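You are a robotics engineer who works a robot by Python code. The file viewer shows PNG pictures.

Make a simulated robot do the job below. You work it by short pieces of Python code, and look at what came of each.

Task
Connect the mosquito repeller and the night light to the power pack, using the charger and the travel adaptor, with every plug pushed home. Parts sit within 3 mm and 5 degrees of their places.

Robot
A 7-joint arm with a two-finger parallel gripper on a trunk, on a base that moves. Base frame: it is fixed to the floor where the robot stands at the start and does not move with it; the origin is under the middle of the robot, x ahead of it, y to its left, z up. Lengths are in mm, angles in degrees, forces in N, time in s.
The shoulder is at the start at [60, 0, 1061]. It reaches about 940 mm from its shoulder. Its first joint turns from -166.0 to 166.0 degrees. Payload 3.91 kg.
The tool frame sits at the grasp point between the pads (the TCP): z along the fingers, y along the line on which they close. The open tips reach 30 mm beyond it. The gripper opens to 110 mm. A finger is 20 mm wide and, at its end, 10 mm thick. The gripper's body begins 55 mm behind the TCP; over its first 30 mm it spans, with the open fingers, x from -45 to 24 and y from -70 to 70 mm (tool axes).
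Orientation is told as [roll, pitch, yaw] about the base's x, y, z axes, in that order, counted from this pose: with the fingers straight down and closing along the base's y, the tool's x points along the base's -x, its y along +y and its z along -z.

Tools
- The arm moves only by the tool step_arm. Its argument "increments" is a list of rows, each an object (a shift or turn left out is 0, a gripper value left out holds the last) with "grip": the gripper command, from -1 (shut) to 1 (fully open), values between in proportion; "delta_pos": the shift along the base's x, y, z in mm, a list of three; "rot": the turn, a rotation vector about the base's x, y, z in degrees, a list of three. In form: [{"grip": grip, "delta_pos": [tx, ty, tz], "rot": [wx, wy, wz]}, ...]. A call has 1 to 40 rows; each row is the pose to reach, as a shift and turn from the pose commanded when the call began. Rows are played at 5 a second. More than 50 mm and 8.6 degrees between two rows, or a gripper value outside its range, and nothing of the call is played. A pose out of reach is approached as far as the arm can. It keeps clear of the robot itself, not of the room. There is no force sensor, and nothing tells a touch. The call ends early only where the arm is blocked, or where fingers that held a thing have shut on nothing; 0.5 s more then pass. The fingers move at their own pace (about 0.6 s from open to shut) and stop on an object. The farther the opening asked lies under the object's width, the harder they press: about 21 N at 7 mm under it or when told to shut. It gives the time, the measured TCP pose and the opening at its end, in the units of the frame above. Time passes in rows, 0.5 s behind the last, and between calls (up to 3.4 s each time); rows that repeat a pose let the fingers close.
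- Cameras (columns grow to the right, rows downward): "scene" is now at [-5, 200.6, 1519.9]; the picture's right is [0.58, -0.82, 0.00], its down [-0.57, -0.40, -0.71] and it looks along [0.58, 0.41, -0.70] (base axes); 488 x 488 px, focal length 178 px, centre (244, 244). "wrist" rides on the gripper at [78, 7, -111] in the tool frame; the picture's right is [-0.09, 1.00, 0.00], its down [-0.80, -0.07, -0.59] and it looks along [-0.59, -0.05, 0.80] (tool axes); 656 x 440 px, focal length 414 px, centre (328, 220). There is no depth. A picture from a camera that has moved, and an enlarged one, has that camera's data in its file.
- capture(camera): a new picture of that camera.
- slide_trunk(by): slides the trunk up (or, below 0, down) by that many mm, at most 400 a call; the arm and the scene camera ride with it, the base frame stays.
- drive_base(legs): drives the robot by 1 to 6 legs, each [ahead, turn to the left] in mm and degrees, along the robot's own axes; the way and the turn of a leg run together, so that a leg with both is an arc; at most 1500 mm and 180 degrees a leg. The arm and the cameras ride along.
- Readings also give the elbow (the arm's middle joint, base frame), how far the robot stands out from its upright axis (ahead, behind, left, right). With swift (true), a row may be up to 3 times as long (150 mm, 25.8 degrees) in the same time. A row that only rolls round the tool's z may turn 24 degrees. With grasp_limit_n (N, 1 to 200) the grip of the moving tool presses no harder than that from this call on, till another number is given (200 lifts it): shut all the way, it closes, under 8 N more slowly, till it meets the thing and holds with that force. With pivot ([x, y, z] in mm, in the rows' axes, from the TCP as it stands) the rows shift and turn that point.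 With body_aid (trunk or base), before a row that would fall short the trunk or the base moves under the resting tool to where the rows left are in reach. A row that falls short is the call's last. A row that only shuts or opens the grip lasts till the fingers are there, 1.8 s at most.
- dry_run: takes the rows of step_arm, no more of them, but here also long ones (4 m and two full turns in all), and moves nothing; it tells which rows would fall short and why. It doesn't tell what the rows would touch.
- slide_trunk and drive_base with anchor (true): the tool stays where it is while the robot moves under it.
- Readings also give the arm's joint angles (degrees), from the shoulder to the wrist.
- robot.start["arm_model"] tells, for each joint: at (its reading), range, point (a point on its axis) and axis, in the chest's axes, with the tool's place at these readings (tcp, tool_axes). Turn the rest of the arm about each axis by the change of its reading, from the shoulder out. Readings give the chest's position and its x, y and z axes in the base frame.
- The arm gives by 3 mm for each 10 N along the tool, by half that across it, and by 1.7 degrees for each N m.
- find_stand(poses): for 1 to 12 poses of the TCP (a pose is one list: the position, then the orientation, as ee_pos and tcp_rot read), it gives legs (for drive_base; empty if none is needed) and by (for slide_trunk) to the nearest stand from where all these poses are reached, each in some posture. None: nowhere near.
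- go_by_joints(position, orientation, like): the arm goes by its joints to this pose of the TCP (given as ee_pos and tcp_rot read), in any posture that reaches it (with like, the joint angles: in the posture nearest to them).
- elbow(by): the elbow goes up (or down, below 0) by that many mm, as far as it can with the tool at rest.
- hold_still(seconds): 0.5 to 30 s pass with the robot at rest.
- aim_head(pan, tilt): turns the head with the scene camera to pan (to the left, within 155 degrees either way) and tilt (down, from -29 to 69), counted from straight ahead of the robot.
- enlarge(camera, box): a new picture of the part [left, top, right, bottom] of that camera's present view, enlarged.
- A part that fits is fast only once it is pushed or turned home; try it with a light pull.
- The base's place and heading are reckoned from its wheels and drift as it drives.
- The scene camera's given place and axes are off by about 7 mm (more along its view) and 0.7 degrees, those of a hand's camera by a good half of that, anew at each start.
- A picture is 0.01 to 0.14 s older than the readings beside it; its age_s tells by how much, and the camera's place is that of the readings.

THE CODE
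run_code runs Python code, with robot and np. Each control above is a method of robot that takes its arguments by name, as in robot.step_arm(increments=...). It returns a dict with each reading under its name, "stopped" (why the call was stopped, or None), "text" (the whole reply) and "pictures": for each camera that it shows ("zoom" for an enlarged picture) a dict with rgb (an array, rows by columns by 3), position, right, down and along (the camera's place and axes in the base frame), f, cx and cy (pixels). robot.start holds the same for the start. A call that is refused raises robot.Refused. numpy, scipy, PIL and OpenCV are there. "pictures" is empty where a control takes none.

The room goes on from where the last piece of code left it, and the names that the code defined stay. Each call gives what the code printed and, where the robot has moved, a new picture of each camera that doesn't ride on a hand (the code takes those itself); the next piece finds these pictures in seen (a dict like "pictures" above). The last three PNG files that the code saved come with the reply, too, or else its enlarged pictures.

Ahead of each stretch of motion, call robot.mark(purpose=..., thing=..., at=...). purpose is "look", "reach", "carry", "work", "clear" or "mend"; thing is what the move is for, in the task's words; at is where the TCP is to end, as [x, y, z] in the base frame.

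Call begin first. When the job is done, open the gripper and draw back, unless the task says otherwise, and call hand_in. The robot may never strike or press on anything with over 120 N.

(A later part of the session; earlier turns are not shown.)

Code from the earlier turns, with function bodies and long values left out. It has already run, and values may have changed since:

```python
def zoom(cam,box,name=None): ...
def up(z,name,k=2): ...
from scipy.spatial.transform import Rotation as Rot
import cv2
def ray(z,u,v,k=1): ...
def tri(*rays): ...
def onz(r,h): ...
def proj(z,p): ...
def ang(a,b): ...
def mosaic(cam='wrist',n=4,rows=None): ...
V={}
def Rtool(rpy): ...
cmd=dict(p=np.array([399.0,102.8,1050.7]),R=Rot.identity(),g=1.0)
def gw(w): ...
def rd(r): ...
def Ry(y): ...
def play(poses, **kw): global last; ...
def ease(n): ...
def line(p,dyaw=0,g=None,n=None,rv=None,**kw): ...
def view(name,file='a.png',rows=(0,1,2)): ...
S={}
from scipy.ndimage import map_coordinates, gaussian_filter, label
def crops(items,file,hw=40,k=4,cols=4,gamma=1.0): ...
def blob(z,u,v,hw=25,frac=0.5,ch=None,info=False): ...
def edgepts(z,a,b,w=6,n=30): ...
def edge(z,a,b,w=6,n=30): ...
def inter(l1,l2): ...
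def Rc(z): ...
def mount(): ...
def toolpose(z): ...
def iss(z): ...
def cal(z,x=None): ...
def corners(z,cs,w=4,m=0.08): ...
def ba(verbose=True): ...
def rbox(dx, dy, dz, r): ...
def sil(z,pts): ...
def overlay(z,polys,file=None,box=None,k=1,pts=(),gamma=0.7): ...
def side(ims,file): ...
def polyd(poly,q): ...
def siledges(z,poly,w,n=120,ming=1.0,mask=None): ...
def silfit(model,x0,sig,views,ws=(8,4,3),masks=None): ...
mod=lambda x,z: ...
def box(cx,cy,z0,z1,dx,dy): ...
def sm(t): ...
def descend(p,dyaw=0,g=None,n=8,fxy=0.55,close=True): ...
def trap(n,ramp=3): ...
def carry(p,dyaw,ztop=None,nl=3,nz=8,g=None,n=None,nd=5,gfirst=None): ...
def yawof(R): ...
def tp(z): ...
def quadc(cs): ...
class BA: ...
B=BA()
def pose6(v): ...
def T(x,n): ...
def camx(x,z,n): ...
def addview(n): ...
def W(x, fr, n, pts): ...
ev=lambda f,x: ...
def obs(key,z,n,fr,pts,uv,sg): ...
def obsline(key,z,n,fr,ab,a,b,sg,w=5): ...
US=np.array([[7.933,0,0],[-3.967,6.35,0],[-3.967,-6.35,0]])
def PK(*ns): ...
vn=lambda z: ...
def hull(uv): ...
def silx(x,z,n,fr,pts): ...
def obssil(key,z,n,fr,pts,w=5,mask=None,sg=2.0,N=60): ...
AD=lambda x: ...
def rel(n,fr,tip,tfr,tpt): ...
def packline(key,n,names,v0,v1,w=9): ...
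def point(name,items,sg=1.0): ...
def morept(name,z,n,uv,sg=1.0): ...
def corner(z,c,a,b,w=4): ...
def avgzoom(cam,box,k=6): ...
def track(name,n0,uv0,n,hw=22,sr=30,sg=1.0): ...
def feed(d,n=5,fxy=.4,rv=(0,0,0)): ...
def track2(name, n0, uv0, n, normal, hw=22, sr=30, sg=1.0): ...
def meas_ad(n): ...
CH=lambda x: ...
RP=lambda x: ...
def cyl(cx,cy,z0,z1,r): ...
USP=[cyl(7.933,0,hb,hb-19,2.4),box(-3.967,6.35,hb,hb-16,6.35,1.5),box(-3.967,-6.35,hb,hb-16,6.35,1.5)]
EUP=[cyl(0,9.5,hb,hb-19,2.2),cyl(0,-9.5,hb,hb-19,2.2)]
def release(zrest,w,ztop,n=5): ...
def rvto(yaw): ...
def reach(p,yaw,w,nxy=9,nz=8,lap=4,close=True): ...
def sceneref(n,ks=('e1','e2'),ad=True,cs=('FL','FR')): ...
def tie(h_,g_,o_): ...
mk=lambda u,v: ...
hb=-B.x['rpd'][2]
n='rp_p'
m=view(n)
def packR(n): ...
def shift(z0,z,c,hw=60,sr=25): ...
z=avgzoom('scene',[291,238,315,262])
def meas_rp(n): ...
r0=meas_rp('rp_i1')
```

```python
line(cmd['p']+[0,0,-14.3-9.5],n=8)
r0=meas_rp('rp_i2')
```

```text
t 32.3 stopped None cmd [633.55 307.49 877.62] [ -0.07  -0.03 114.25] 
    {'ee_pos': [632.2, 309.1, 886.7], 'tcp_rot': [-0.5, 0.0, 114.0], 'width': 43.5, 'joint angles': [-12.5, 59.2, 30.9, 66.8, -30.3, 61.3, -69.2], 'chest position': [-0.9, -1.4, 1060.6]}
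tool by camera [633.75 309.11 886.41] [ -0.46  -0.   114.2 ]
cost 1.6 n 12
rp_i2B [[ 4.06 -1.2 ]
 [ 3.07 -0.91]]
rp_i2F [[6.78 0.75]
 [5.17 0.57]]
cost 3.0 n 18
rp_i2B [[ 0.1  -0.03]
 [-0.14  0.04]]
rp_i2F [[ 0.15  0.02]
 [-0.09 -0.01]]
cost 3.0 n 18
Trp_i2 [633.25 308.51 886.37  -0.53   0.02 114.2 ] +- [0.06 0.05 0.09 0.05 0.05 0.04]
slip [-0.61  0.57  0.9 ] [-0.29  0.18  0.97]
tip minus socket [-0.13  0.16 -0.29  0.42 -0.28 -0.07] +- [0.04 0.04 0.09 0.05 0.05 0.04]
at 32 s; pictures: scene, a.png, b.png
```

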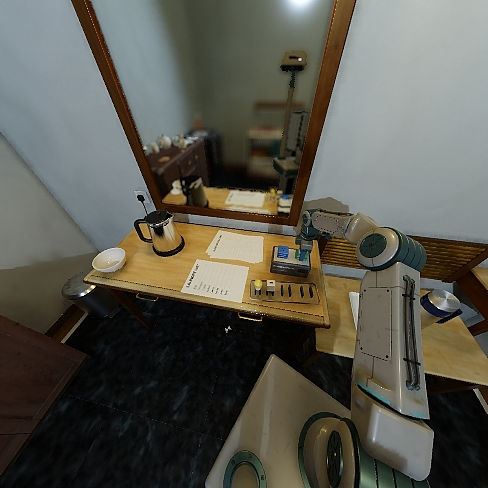

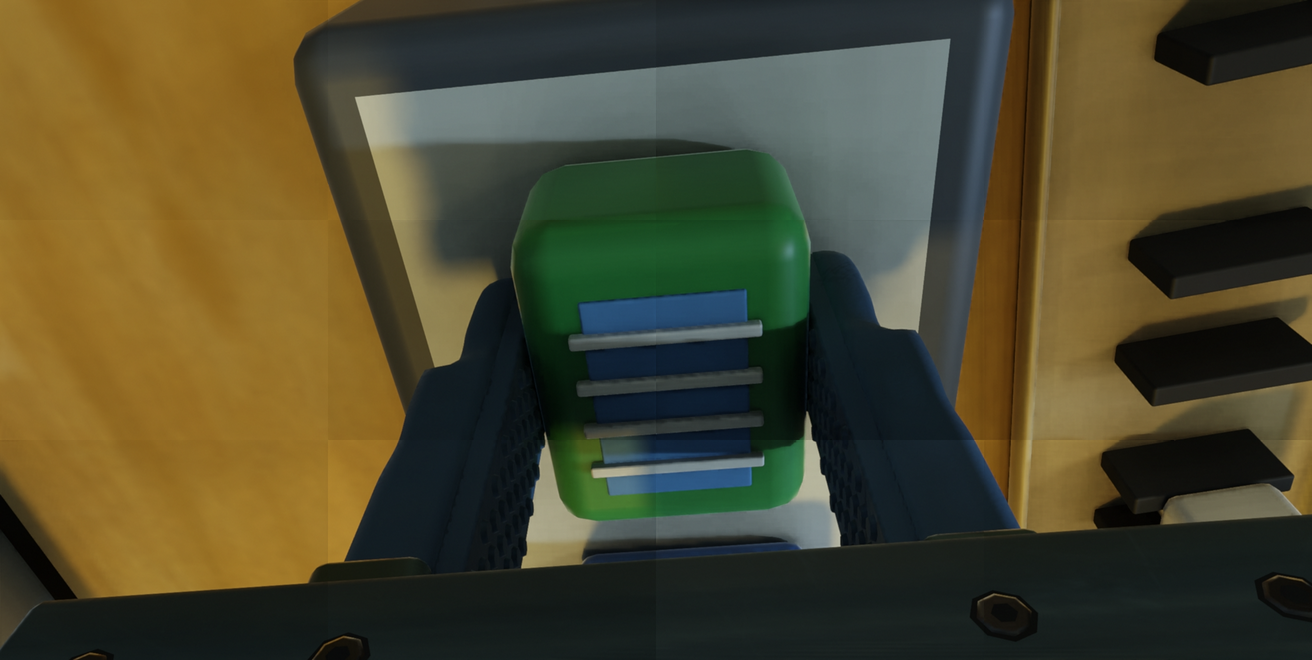

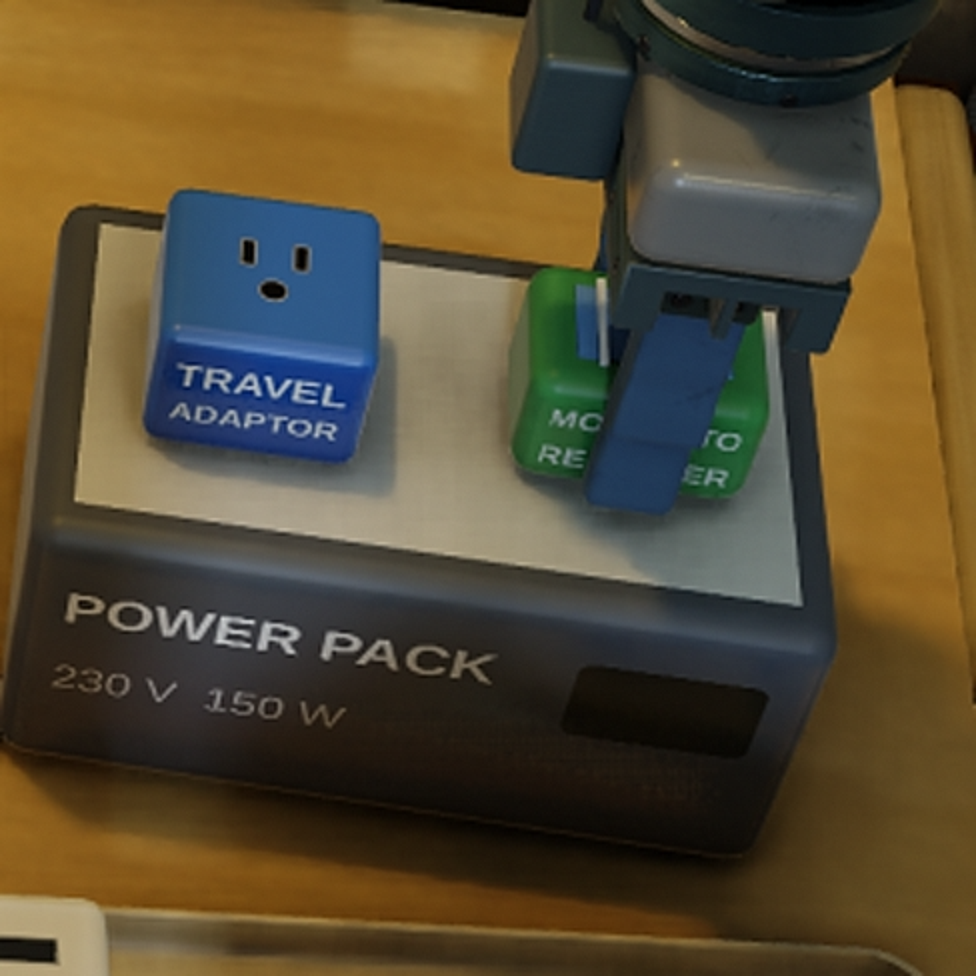

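```python
line([cmd['p'][0],cmd['p'][1],888.9],n=4)
r0=meas_rp('rp_i3')
B.show('ch0','ad1')
rows=[dict(delta_pos=list(np.array(p)-cmd['p']),rot=[0,0,y-114.25]) for p,y in [((633,307,945),114.25),((427,357,945),121.4),((427,357,826),121.4),((427,357,900),121.4),((500,370,992),30),((597,390,992),-65.6),((597,390,916),-65.6)]]
print(robot.dry_run(increments=rows)['text'])
```

```text
t 33.7 stopped None cmd [633.55 307.49 888.9 ] [ -0.07  -0.03 114.25] 
    {'ee_pos': [632.6, 309.2, 886.6], 'tcp_rot': [-0.1, -0.1, 114.2], 'width': 43.5, 'joint angles': [-12.4, 59.1, 31.0, 66.7, -30.0, 61.7, -69.4], 'chest position': [0.5, 1.2, 1060.0]}
tool by camera [633.69 309.87 886.71] [ -0.03  -0.12 114.2 ]
cost 0.2 n 12
rp_i3B [[ 5.02 -1.48]
 [ 3.84 -1.14]]
rp_i3F [[8.93 1.  ]
 [7.14 0.8 ]]
cost 2.9 n 18
rp_i3B [[ 0.12 -0.04]
 [-0.17  0.05]]
rp_i3F [[ 0.1   0.01]
 [-0.01 -0.  ]]
cost 2.9 n 18
Trp_i3 [633.67 308.63 886.33  -0.11  -0.08 114.23] +- [0.06 0.05 0.09 0.05 0.05 0.04]
slip [-0.51  0.84  0.91] [-0.39  0.28  0.96]
tip minus socket [ 0.01  0.23 -0.33  0.33  0.14 -0.04] +- [0.04 0.04 0.09 0.05 0.05 0.04]
ch0 [427.25 357.69 836.12   0.     0.01  31.44] +- None
ad1 [ 596.98  389.9   889.89    0.09   -0.07 -155.5 ] +- None
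every row is in reach
at 34 s; pictures: scene, a.png, b.png
```

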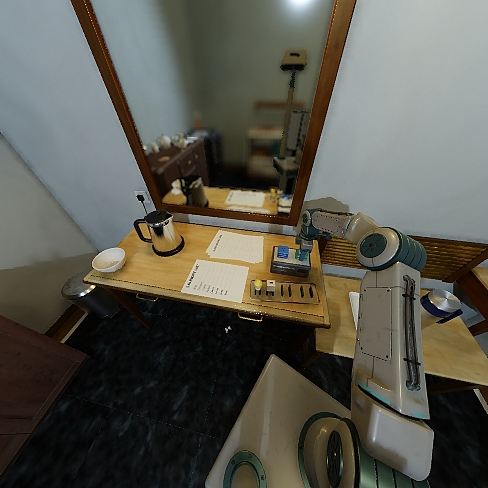

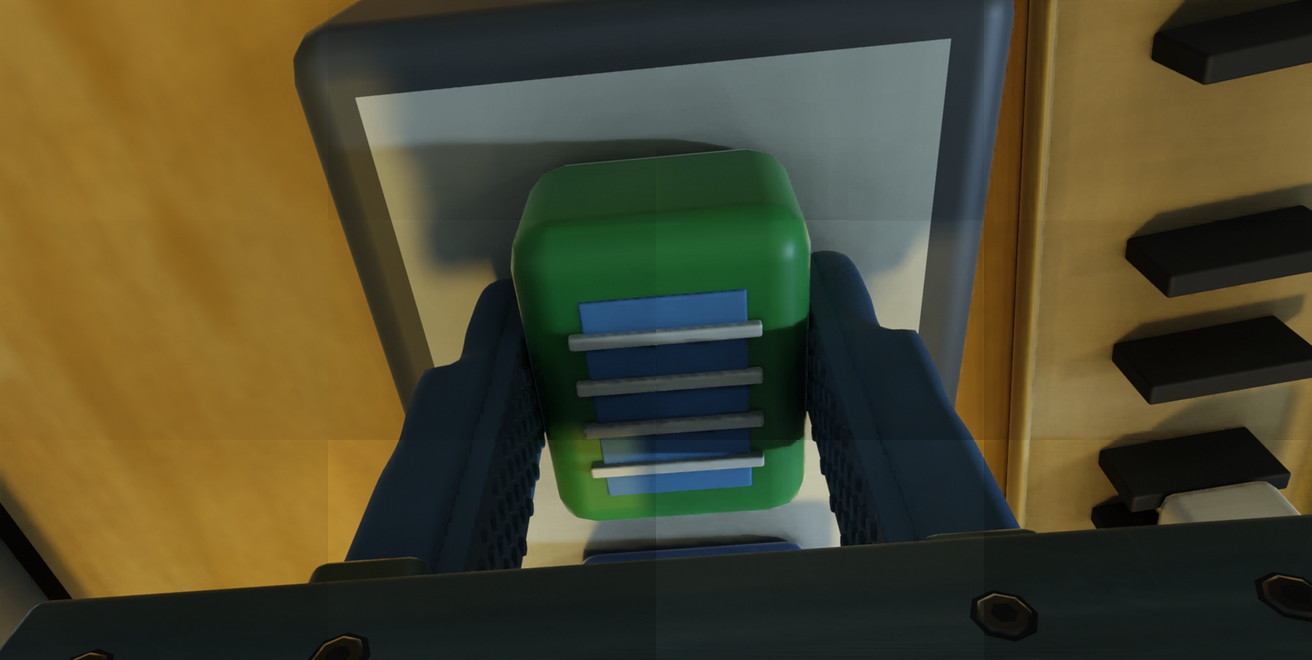

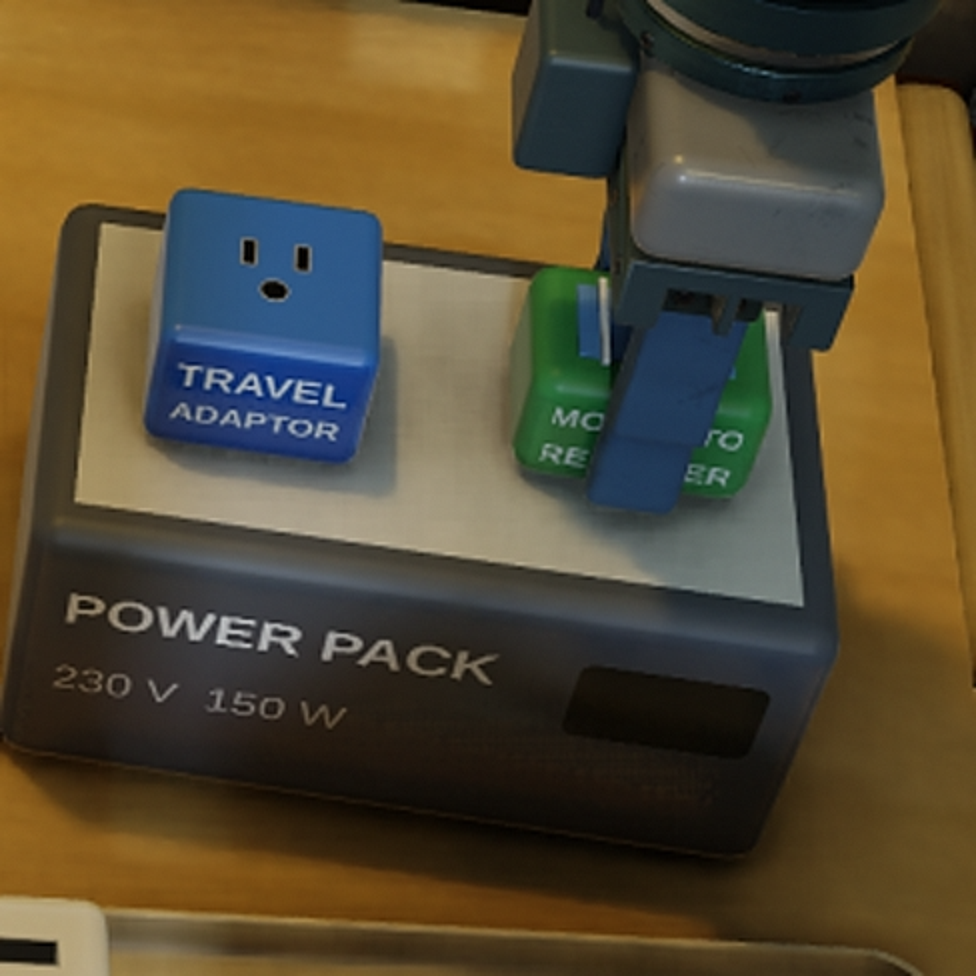

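```python
p,R=pose6(B.x['Trp_i3']); rp1=np.r_[W(B.x,'h_rp','rp_i3',[0,0,0]),Rot.from_matrix(R@pose6(B.x['h_rp'])[1]).as_euler('xyz',degrees=True)]; print(rp1)
robot.mark(purpose='clear',thing='mosquito repeller',at=[633.5,308,938])
release(886.7,62,938)
robot.mark(purpose='reach',thing='charger',at=[427.3,357.7,826])
play(reach([427.0,356.7,825.6],121.4,58,nxy=10))
m=view('ch_g'); tp(m); addview('ch_g')
S['ch_g']=zoom('scene',[240,230,330,320]); up(S['ch_g'],'b.png')
```

```text
[634.14 307.83 885.46   0.38  -0.01  24.3 ]
t 35.8 stopped None cmd [633.55 307.49 938.  ] [ -0.07  -0.03 114.25] 
    {'ee_pos': [632.5, 308.9, 936.3], 'tcp_rot': [-0.1, -0.1, 114.2], 'width': 62.2, 'joint angles': [-12.2, 55.4, 32.1, 65.3, -28.4, 66.6, -70.4], 'chest position': [0.3, 1.1, 1060.1]}
t 40.1 stopped None cmd [427.  356.7 825.6] [  0.    0.  121.4] 
    {'ee_pos': [427.6, 356.1, 825.6], 'tcp_rot': [-0.1, 0.0, 121.5], 'width': 33.9, 'joint angles': [-22.6, 48.3, 29.1, 103.5, -36.4, 37.7, -48.4], 'chest position': [0.2, 1.1, 1060.1]}
tool by camera [427.18 357.42 825.52] [ -0.12   0.03 121.55]
at 40 s; pictures: scene, a.png, b.png
```

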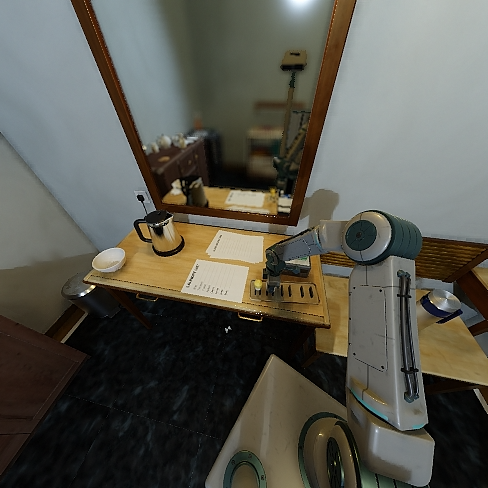

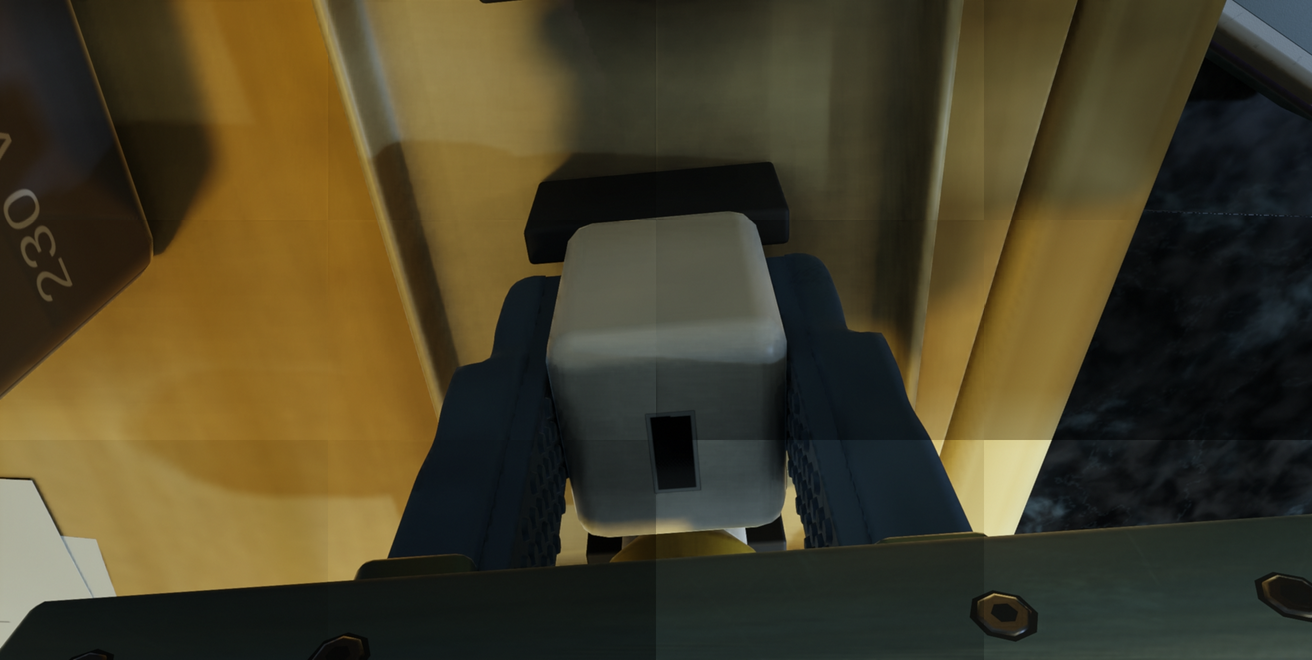

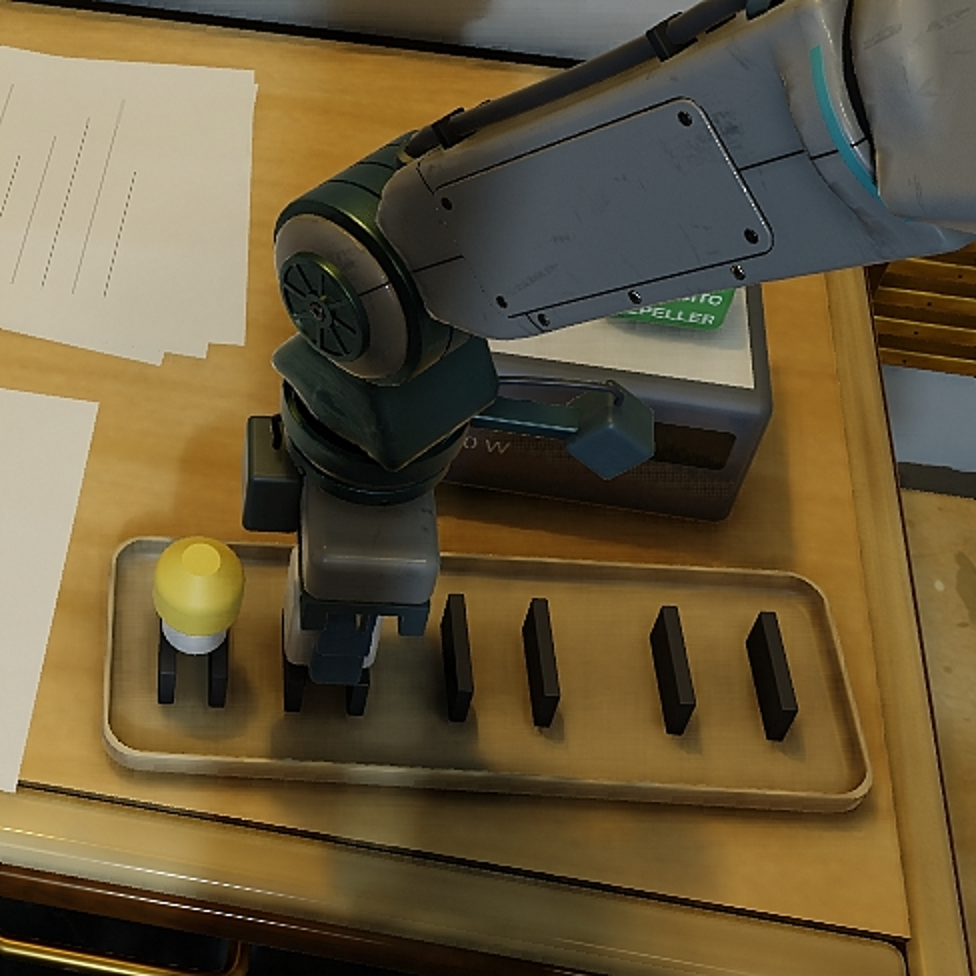

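```python
ps=carry([597.0,389.9,992],-65.5-121.4)
rows=[dict(delta_pos=[float(x) for x in (np.array(p)-cmd['p'])],rot=[float(x) for x in rv],grip=float(g)) for p,rv,g in ps]
t=robot.dry_run(increments=rows)['text'];print(t,len(ps))
assert 'every row is in reach' in t
robot.mark(purpose='carry',thing='charger',at=[597,390,926])
play(ps)
n='ch_c';m=view(n); tp(m); addview(n)
S[n]=zoom('scene',[245,200,325,280]); up(S[n],'b.png')
```

```text
every row is in reach 29
t 46.3 stopped None cmd [597.  389.9 992. ] [  0.    0.  -65.5] 
    {'ee_pos': [597.1, 390.6, 992.0], 'tcp_rot': [-0.1, 0.1, -65.5], 'width': 33.9, 'joint angles': [-38.1, 51.2, -4.6, 56.9, 3.9, 71.9, 99.5], 'chest position': [0.3, 1.1, 1060.1]}
tool by camera [597.74 390.21 993.07] [ -0.01   0.06 -65.47]
at 46 s; pictures: scene, a.png, b.png
```

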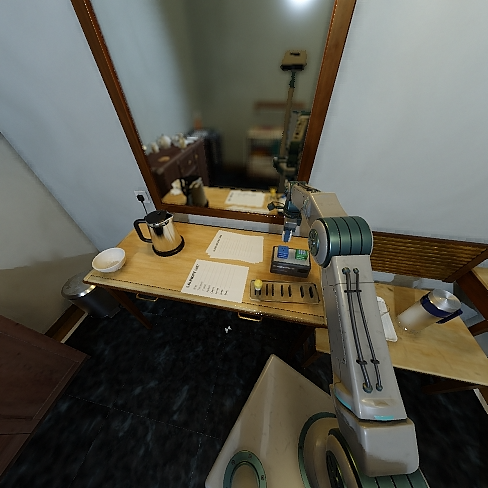

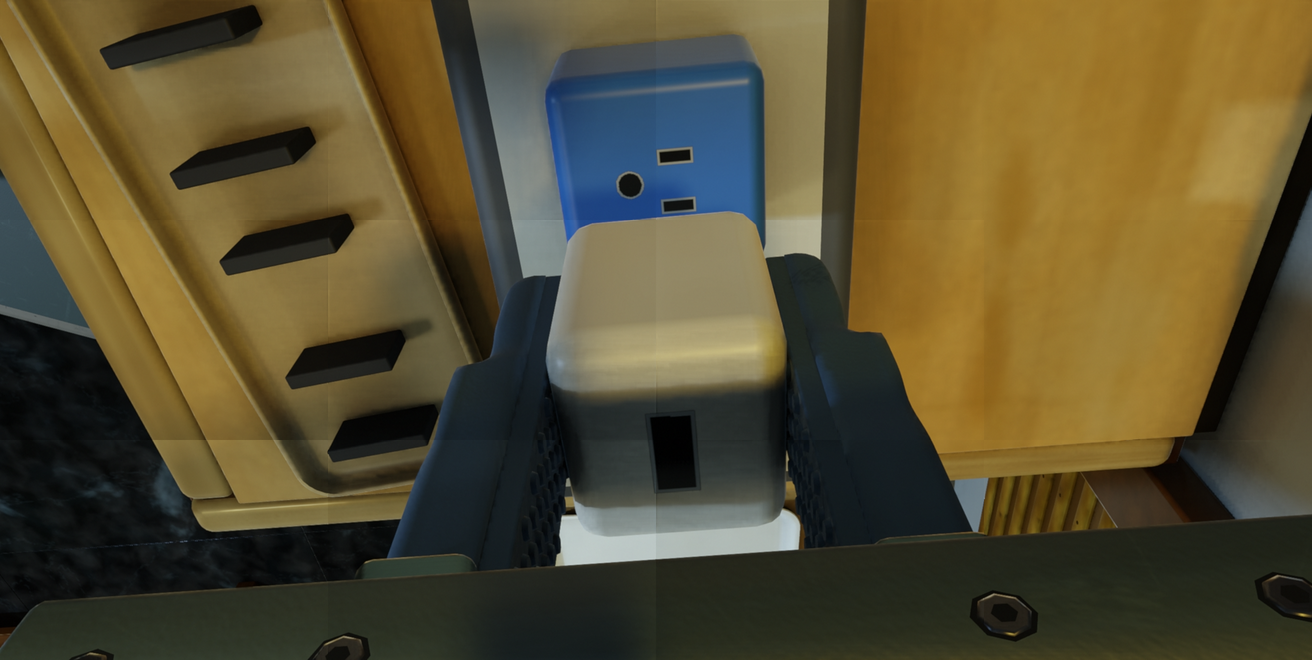

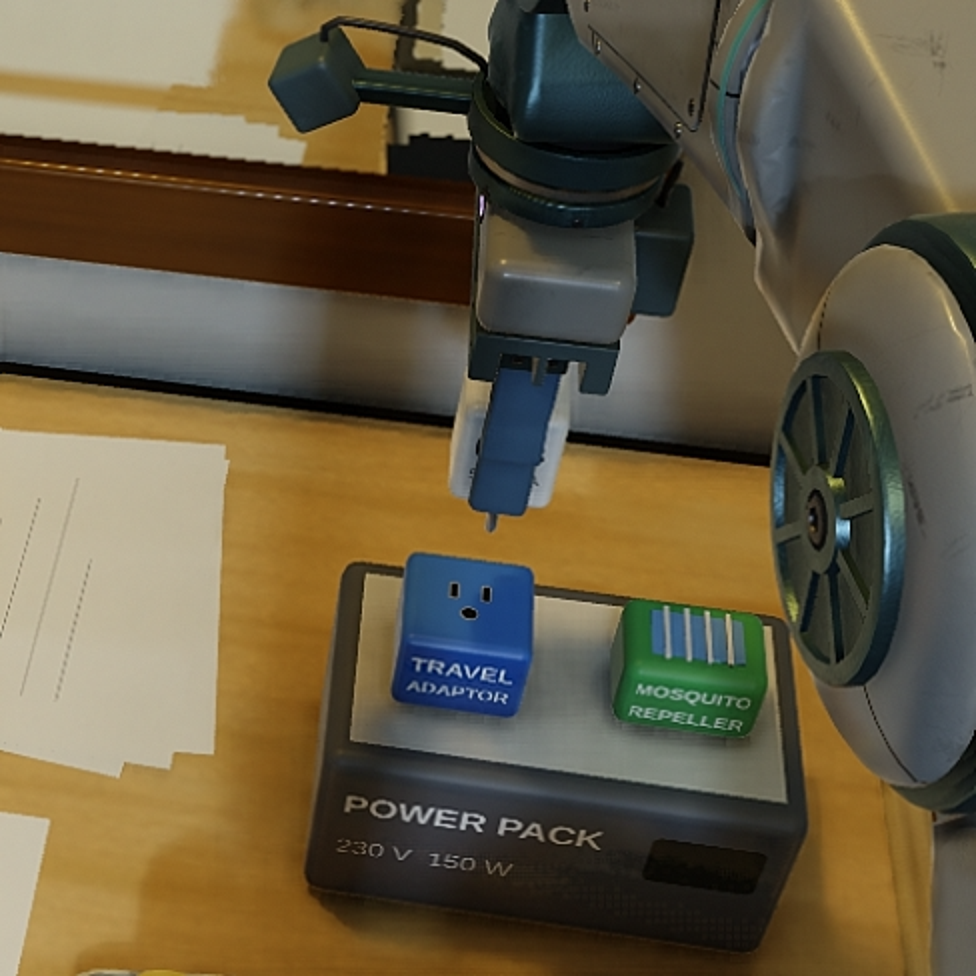

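```python
B.solve(['Tch_g','Tch_c'])
obs('ad1'+n,m,n,'ad1',US,[blob(m,1260,371,45),blob(m,1357,410,45),blob(m,1349,312,45)],.6)
B.solve(['Tch_c'])
packline(n+'B',n,('BL','BR'),20,480,w=8);packline(n+'F',n,('FL','FR'),20,520,w=8)
obssil('s7',m,n,'ad1',AD,w=5,mask=lambda u,v:v<420)
sceneref(n,ks=())
B.add('h_ch',[1,0,10.5,0,0,-90],[10,10,10,.5,.5,3]);tie('h_ch','ch_g','ch0')
qU=corners(m,[(1299,835),(1381,830),(1391,974),(1316,979)],3,0.15);print(qU)
obs('usbh',m,n,'h_ch',[0,0,0],quadc(qU),.8);B.solve(['h_ch','Tch_c'])
mk=lambda u,v:v<680 or v>1000
for w in (10,4):
    e1=obssil('c5',m,n,'h_ch',CH,w=w,mask=mk,N=90);obssil('c5g',V['ch_g'],'ch_g','h_ch',CH,w=w,mask=mk,N=90); B.solve(['h_ch','chd'])
e2=obssil('c6',S[n],n,'h_ch',CH,w=3,mask=lambda u,v:(u<232 and v>192) or (u>268 and v>200),sg=.7,N=70)
B.solve();B.show('M','pack','h_ch','chd','Tch_c','Tch_g','ad1')
hb=-B.x['chd'][2]-.15
r0=rel(n,'h_ch',[0,0,hb-19],'ad1',[0,0,0])
z=avgzoom('scene',[273,228,299,254]);zch=z
side([overlay(m,[silx(B.x,m,n,'h_ch',CH),silx(B.x,m,n,'ad1',AD)],pts=np.vstack([e1,qU])),overlay(z,[silx(B.x,z,n,'h_ch',p) for p in [CH]+USP],k=3.3)],'a.png')
```

```text
cost 2.1 n 24
cost 2.2 n 18
ch_cB [[1.24 0.04]
 [1.21 0.04]]
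ch_cF [[-0.54  0.11]
 [-0.75  0.15]]
ch_c ad1 [-0.07 -0.04]
ch_c FL [-0.12  0.09]
ch_c FR [-0.17  0.09]
[array([1300.58,  833.99]), array([1381.  ,  831.98]), array([1392.63,  974.  ]), array([1316.18,  979.65])]
cost 13.0 n 65
cost 24.2 n 300
  big tieh_ch [-2.96  0.65  0.38]
cost 17.1 n 300
  big tieh_ch [-2.99  0.67  0.38]
cost 139.3 n 1347
M [  72.78    3.53 -105.66   -0.33    0.21    0.29] +- [0.25 0.22 0.48 0.06 0.07 0.06]
pack [615.48 348.86 849.69   0.01   0.    24.31] +- [0.18 0.2  0.45 0.04 0.05 0.07]
h_ch [  1.31  -0.06   9.75  -0.07   0.04 -89.91] +- [0.23 0.11 0.48 0.17 0.12 0.17]
chd [34.24 38.17 46.4   5.39] +- [0.09 0.12 0.18 0.13]
Tch_c [597.54 390.89 992.1   -0.08   0.08 -65.5 ] +- [0.25 0.32 0.28 0.06 0.06 0.06]
Tch_g [427.21 356.25 826.18  -0.16   0.05 121.52] +- [0.51 0.41 0.35 0.06 0.06 0.06]
ad1 [ 596.99  389.92  889.96   -0.03   -0.07 -155.68] +- [0.19 0.2  0.43 0.1  0.09 0.18]
tip minus socket [ 0.94 -0.12 46.33  0.12  0.02  0.27] +- [0.12 0.14 0.26 0.19 0.16 0.23]
at 46 s; pictures: a.png
```

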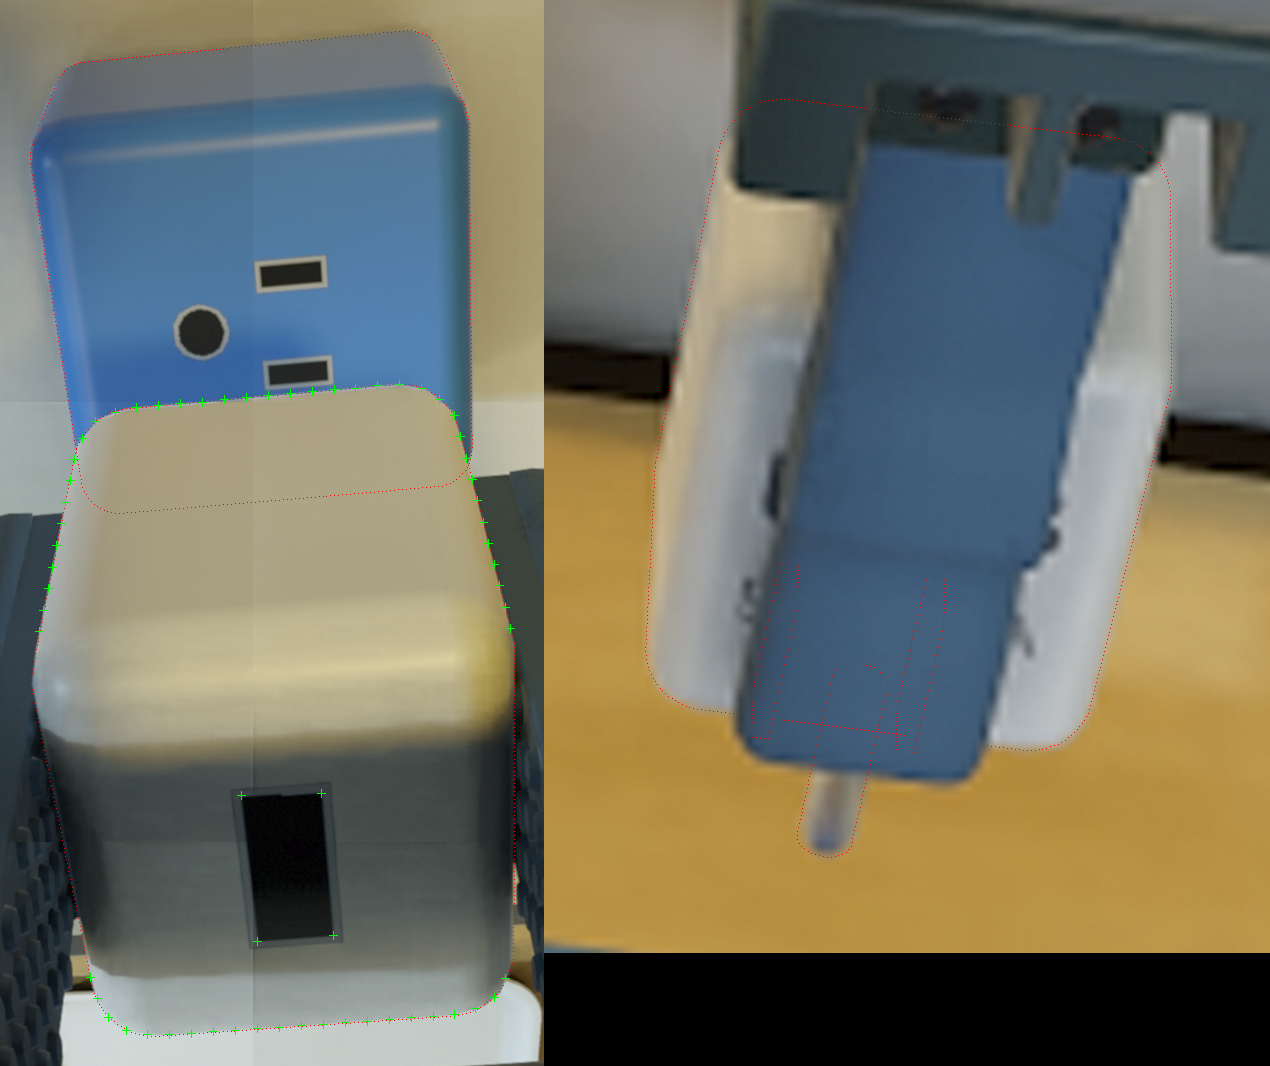

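```python
line(cmd['p']+[-r0[0]+.2,-r0[1],-r0[2]+2.6],rv=[0,0,-.15],n=7)
n='ch_p'
m=view(n); tp(m); addview(n)
S[n]=zoom('scene',[245,205,325,285]); up(S[n],'b.png')
def locad(n,mask=lambda u,v:v<400 or (v<480 and abs(u-1330)>230)):
    B.solve(['T'+n])
    for w in (20,8,4):
        packline(n+'B',n,('BL','BR'),20,480,w=w);packline(n+'F',n,('FL','FR'),20,520,w=w)
        e=obssil('sa'+n,V[n],n,'ad1',AD,w=w,mask=mask,N=80,sg=1.5); B.solve(['T'+n])
    return e
e=locad(n); sceneref(n,ks=(),ad=False)
print('slip',shift(V['ch_c'],m,(1340,835),40),shift(V['ch_c'],m,(1355,975),40))
r0=rel(n,'h_ch',[0,0,hb-19],'ad1',[0,0,0])
z=avgzoom('scene',[273,235,299,261])
side([overlay(m,[silx(B.x,m,n,'h_ch',CH),silx(B.x,m,n,'ad1',AD)],pts=e),overlay(z,[silx(B.x,z,n,'h_ch',p) for p in [CH]+USP],k=3.3)],'c.png')
```

```text
t 48.0 stopped None cmd [596.26 390.02 948.27] [  0.     0.   -65.65] 
    {'ee_pos': [597.1, 388.9, 948.3], 'tcp_rot': [-0.1, 0.1, -65.4], 'width': 33.9, 'joint angles': [-38.2, 53.4, -4.6, 60.2, 4.1, 66.6, 99.2], 'chest position': [0.4, 1.3, 1060.1]}
tool by camera [596.8  390.31 948.4 ] [  0.05   0.17 -65.36]
cost 2.6 n 12
ch_pB [[3.18 0.19]
 [2.84 0.17]]
ch_pF [[-0.14  0.03]
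 [-0.17  0.04]]
cost 14.6 n 60
ch_pB [[0.32 0.02]
 [0.39 0.02]]
ch_pF [[-0.41  0.09]
 [-0.38  0.08]]
cost 18.5 n 60
  big eech_p [-0.24  2.   -0.62  0.43  0.57  0.13]
ch_pB [[0.51 0.03]
 [0.61 0.04]]
ch_pF [[-0.31  0.07]
 [-0.28  0.06]]
cost 14.1 n 60
ch_p FL [ 0.06 -0.  ]
ch_p FR [-0.06 -0.05]
slip [-0.59 -0.03  0.92] [-0.06  0.05  0.88]
tip minus socket [ 0.31 -0.54  2.02  0.23  0.03  0.39] +- [0.04 0.05 0.14 0.05 0.05 0.04]
at 48 s; pictures: scene, a.png, b.png, c.png
```

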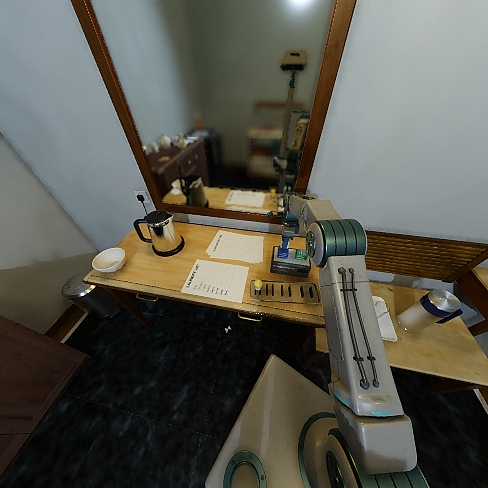

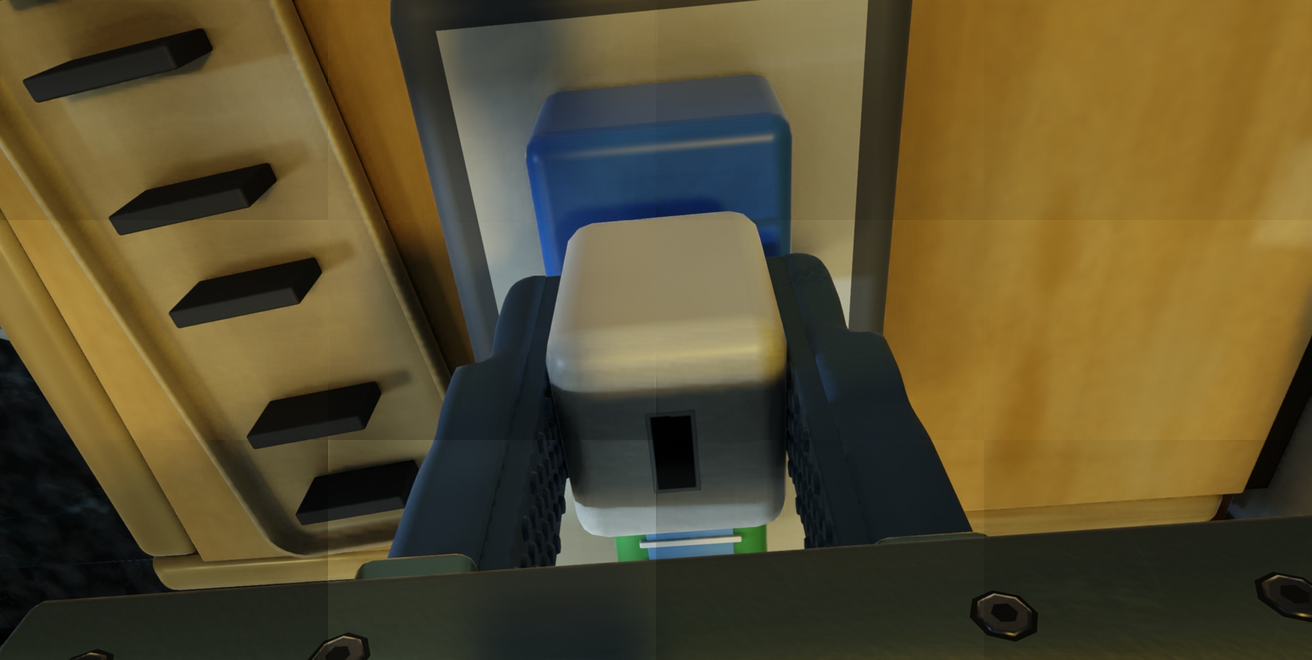

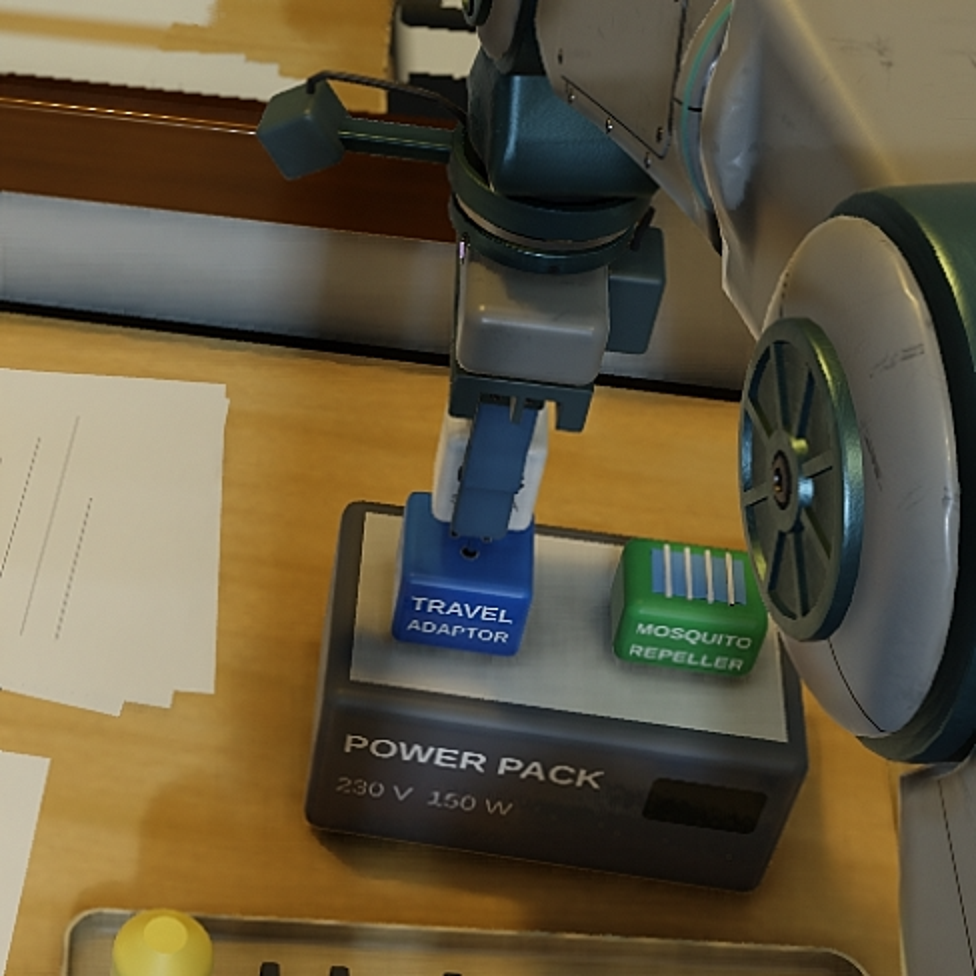

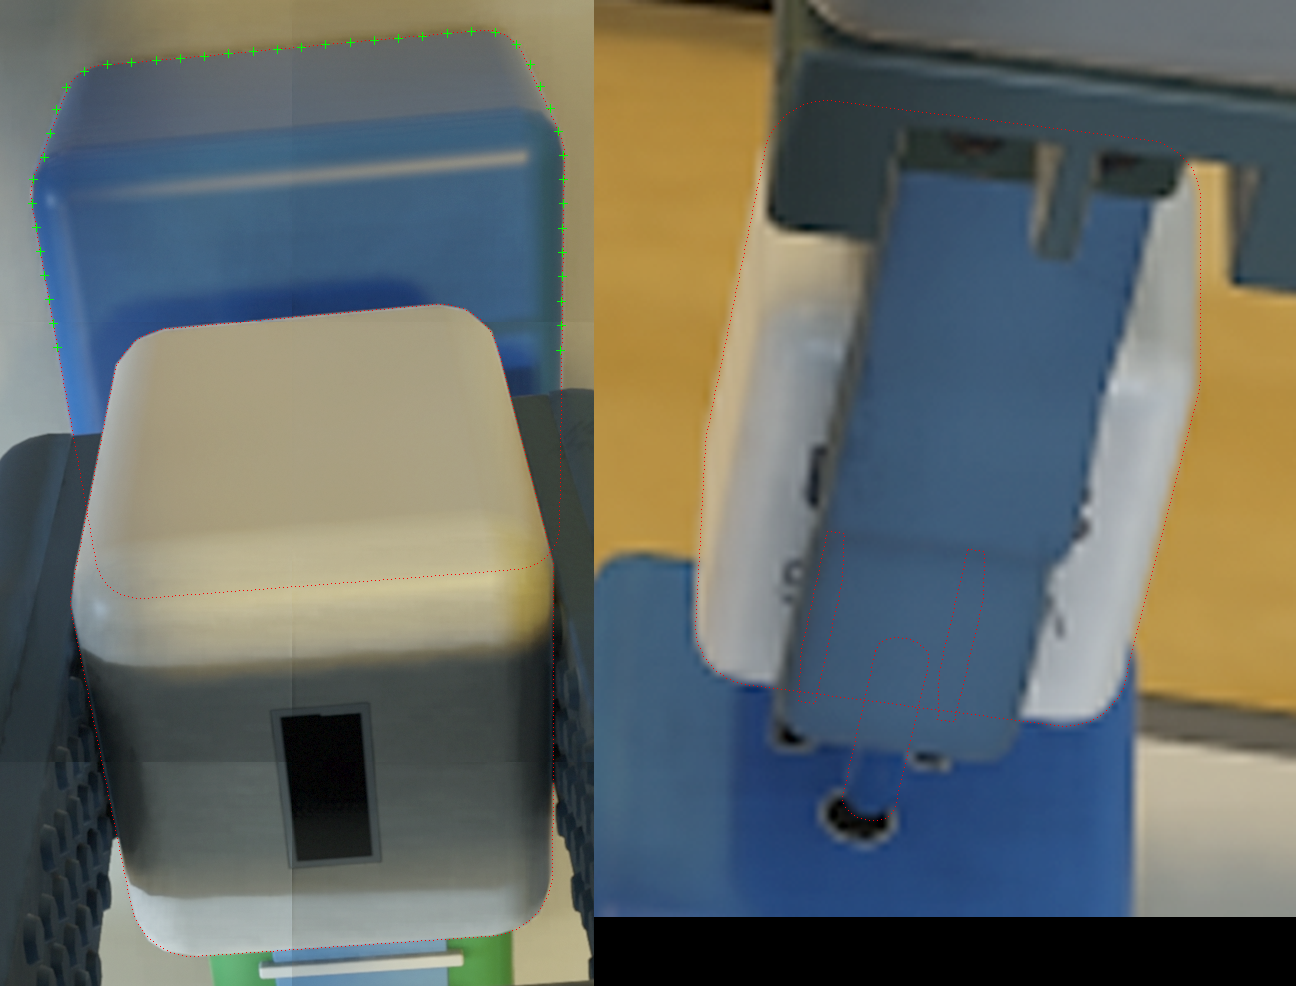

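```python
robot.mark(purpose='work',thing='charger',at=[596.6,391,926.6])
feed([-0.3,0.5,-8],n=6,fxy=.33,rv=[0,0,-.2])
def locad(n,mask=lambda u,v:v<400 or (v<480 and abs(u-1330)>230),v1=480):
    B.solve(['T'+n]); z=V[n]
    for w in (20,8,4):
        u=proj(camx(B.x,z,n),W(B.x,'pack',n,PK('FL','BL')(B.x)))
        packline(n+'B',n,('BL','BR'),max(20,u[1,1]+30),v1,w=w);packline(n+'F',n,('FL','FR'),max(20,u[0,1]+30),v1+40,w=w)
        if u[0,1]>55: obsline(n+'L',z,n,'pack',PK('FL','BL'),u[0]+.04*(u[1]-u[0]),u[0]+(.9 if u[1,1]>25 else .35)*(u[1]-u[0]),.7,w=w)
        e=obssil('sa'+n,z,n,'ad1',AD,w=w,mask=mask,N=80,sg=1.5); B.solve(['T'+n])
    return e
def meas_ch(n):
    m=view(n); tp(m); addview(n); locad(n); B.show('T'+n)
    print('slip',shift(V['ch_c'],m,(1340,835),60),shift(V['ch_c'],m,(1355,975),60))
    up(zoom('scene',[268,230,316,278]),'b.png')
    return rel(n,'h_ch',[0,0,hb],'ad1',[0,0,0])
r0=meas_ch('ch_i1')
```

```text
t 49.4 stopped None cmd [595.96 390.52 940.27] [  0.     0.   -65.85] 
    {'ee_pos': [597.0, 390.4, 940.8], 'tcp_rot': [0.0, 0.0, -65.9], 'width': 33.9, 'joint angles': [-38.3, 53.9, -4.7, 60.2, 4.2, 66.0, 99.8], 'chest position': [0.2, 1.0, 1060.1]}
tool by camera [598.23 390.24 940.21] [  0.03   0.03 -65.79]
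cost 1.9 n 12
ch_i1B [[8.06 0.45]
 [7.53 0.42]]
ch_i1F [[10.59 -2.51]
 [ 9.49 -2.25]]
cost 14.6 n 60
  big camch_i1 [-2.68 -0.02  1.49 -0.2   0.68 -0.93]
ch_i1B [[0.   0.  ]
 [0.4  0.02]]
ch_i1F [[-0.31  0.07]
 [-0.07  0.02]]
cost 19.1 n 60
  big camch_i1 [-2.66  0.07  1.51 -0.42  0.75 -0.83]
ch_i1B [[0.13 0.01]
 [0.57 0.03]]
ch_i1F [[-0.3   0.07]
 [-0.05  0.01]]
cost 13.5 n 60
  big camch_i1 [-2.69 -0.02  1.48 -0.2   0.63 -0.95]
Tch_i1 [596.69 391.03 941.33  -0.06   0.06 -65.87] +- [0.07 0.08 0.14 0.05 0.05 0.04]
slip [ 0.04 -0.1   0.97] [ 0.01 -0.04  0.98]
tip minus socket [ 0.14 -0.03 14.56  0.1  -0.   -0.09] +- [0.05 0.06 0.14 0.05 0.05 0.04]
at 49 s; pictures: scene, a.png, b.png
```

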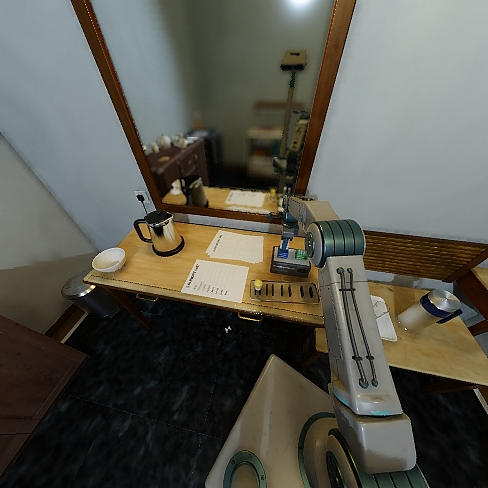

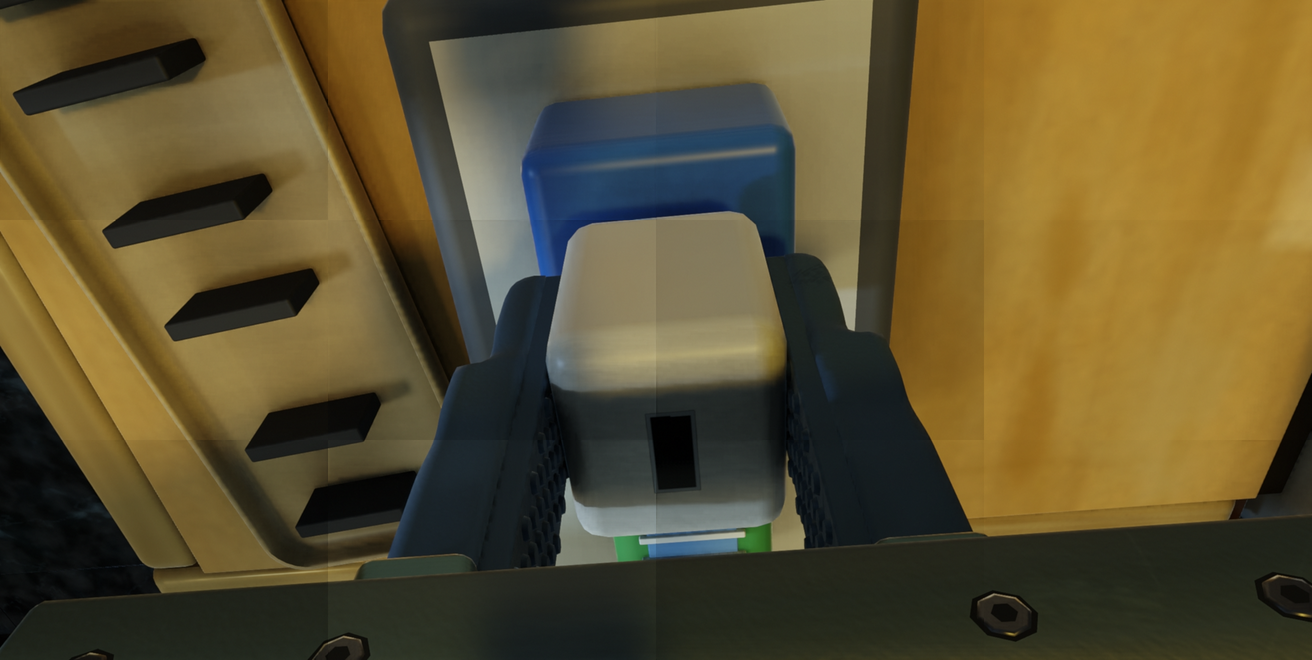

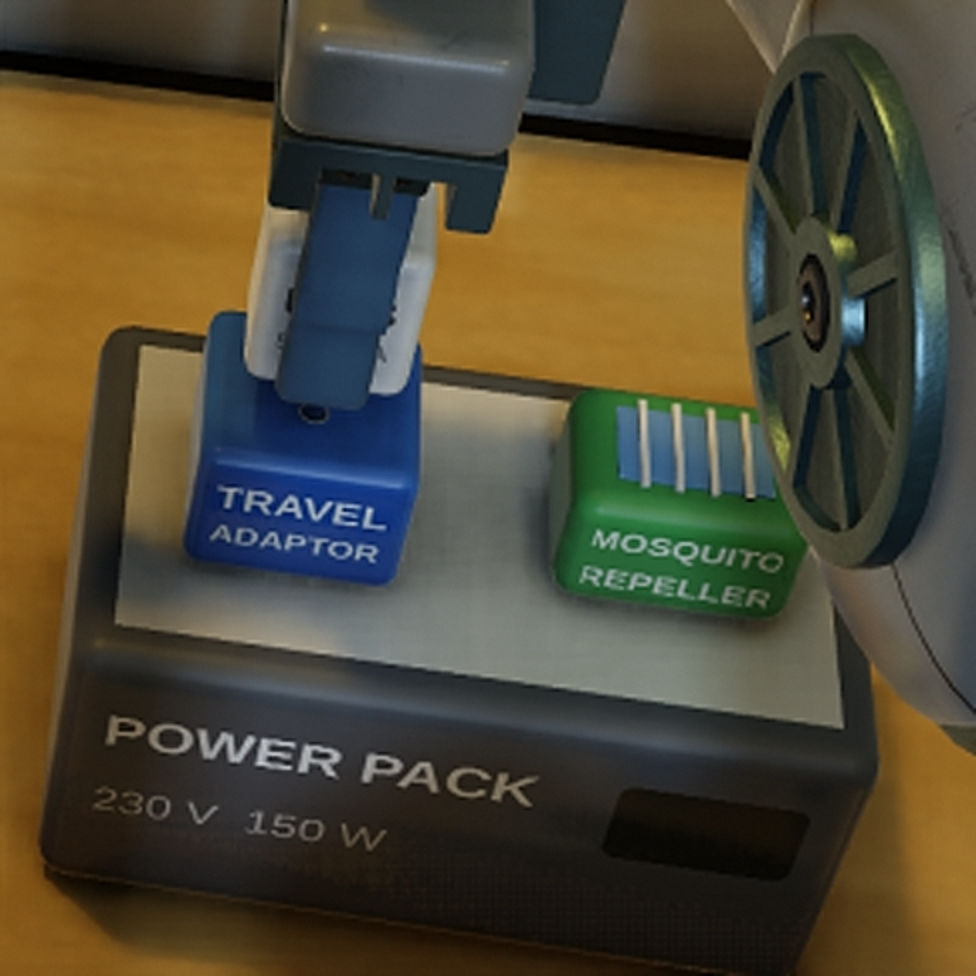

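```python
line(cmd['p']+[0,0,-6],n=3)
r0=meas_ch('ch_i2')
```

```text
t 50.3 stopped None cmd [595.96 390.52 934.27] [  0.     0.   -65.85] 
    {'ee_pos': [597.0, 391.0, 935.7], 'tcp_rot': [0.0, 0.1, -65.9], 'width': 33.9, 'joint angles': [-38.3, 54.2, -4.7, 60.6, 4.3, 65.3, 99.7], 'chest position': [0.1, 1.0, 1060.1]}
tool by camera [597.11 391.96 934.7 ] [  0.03   0.1  -65.83]
cost 2.0 n 12
ch_i2B [[8.88 0.53]
 [7.8  0.46]]
ch_i2F [[ 9.08 -2.2 ]
 [ 7.94 -1.92]]
cost 14.7 n 58
  big camch_i2 [-1.17 -2.43  1.03 -0.67  0.36 -0.33]
ch_i2B [[0.16 0.01]
 [0.36 0.02]]
ch_i2F [[-0.36  0.09]
 [-0.35  0.08]]
cost 16.2 n 58
  big camch_i2 [-1.22 -2.43  1.04 -0.65  0.2  -0.41]
ch_i2B [[0.14 0.01]
 [0.32 0.02]]
ch_i2F [[-0.4   0.1 ]
 [-0.42  0.1 ]]
cost 11.6 n 58
  big camch_i2 [-1.25 -2.53  1.01 -0.41  0.12 -0.47]
Tch_i2 [596.69 390.98 935.52  -0.03   0.11 -65.88] +- [0.07 0.08 0.13 0.04 0.05 0.04]
slip [ 0.01 -0.03  0.97] [ 0.02 -0.03  0.98]
tip minus socket [ 0.13 -0.04  8.76  0.16 -0.01 -0.11] +- [0.04 0.05 0.13 0.05 0.05 0.04]
at 50 s; pictures: scene, a.png, b.png
```

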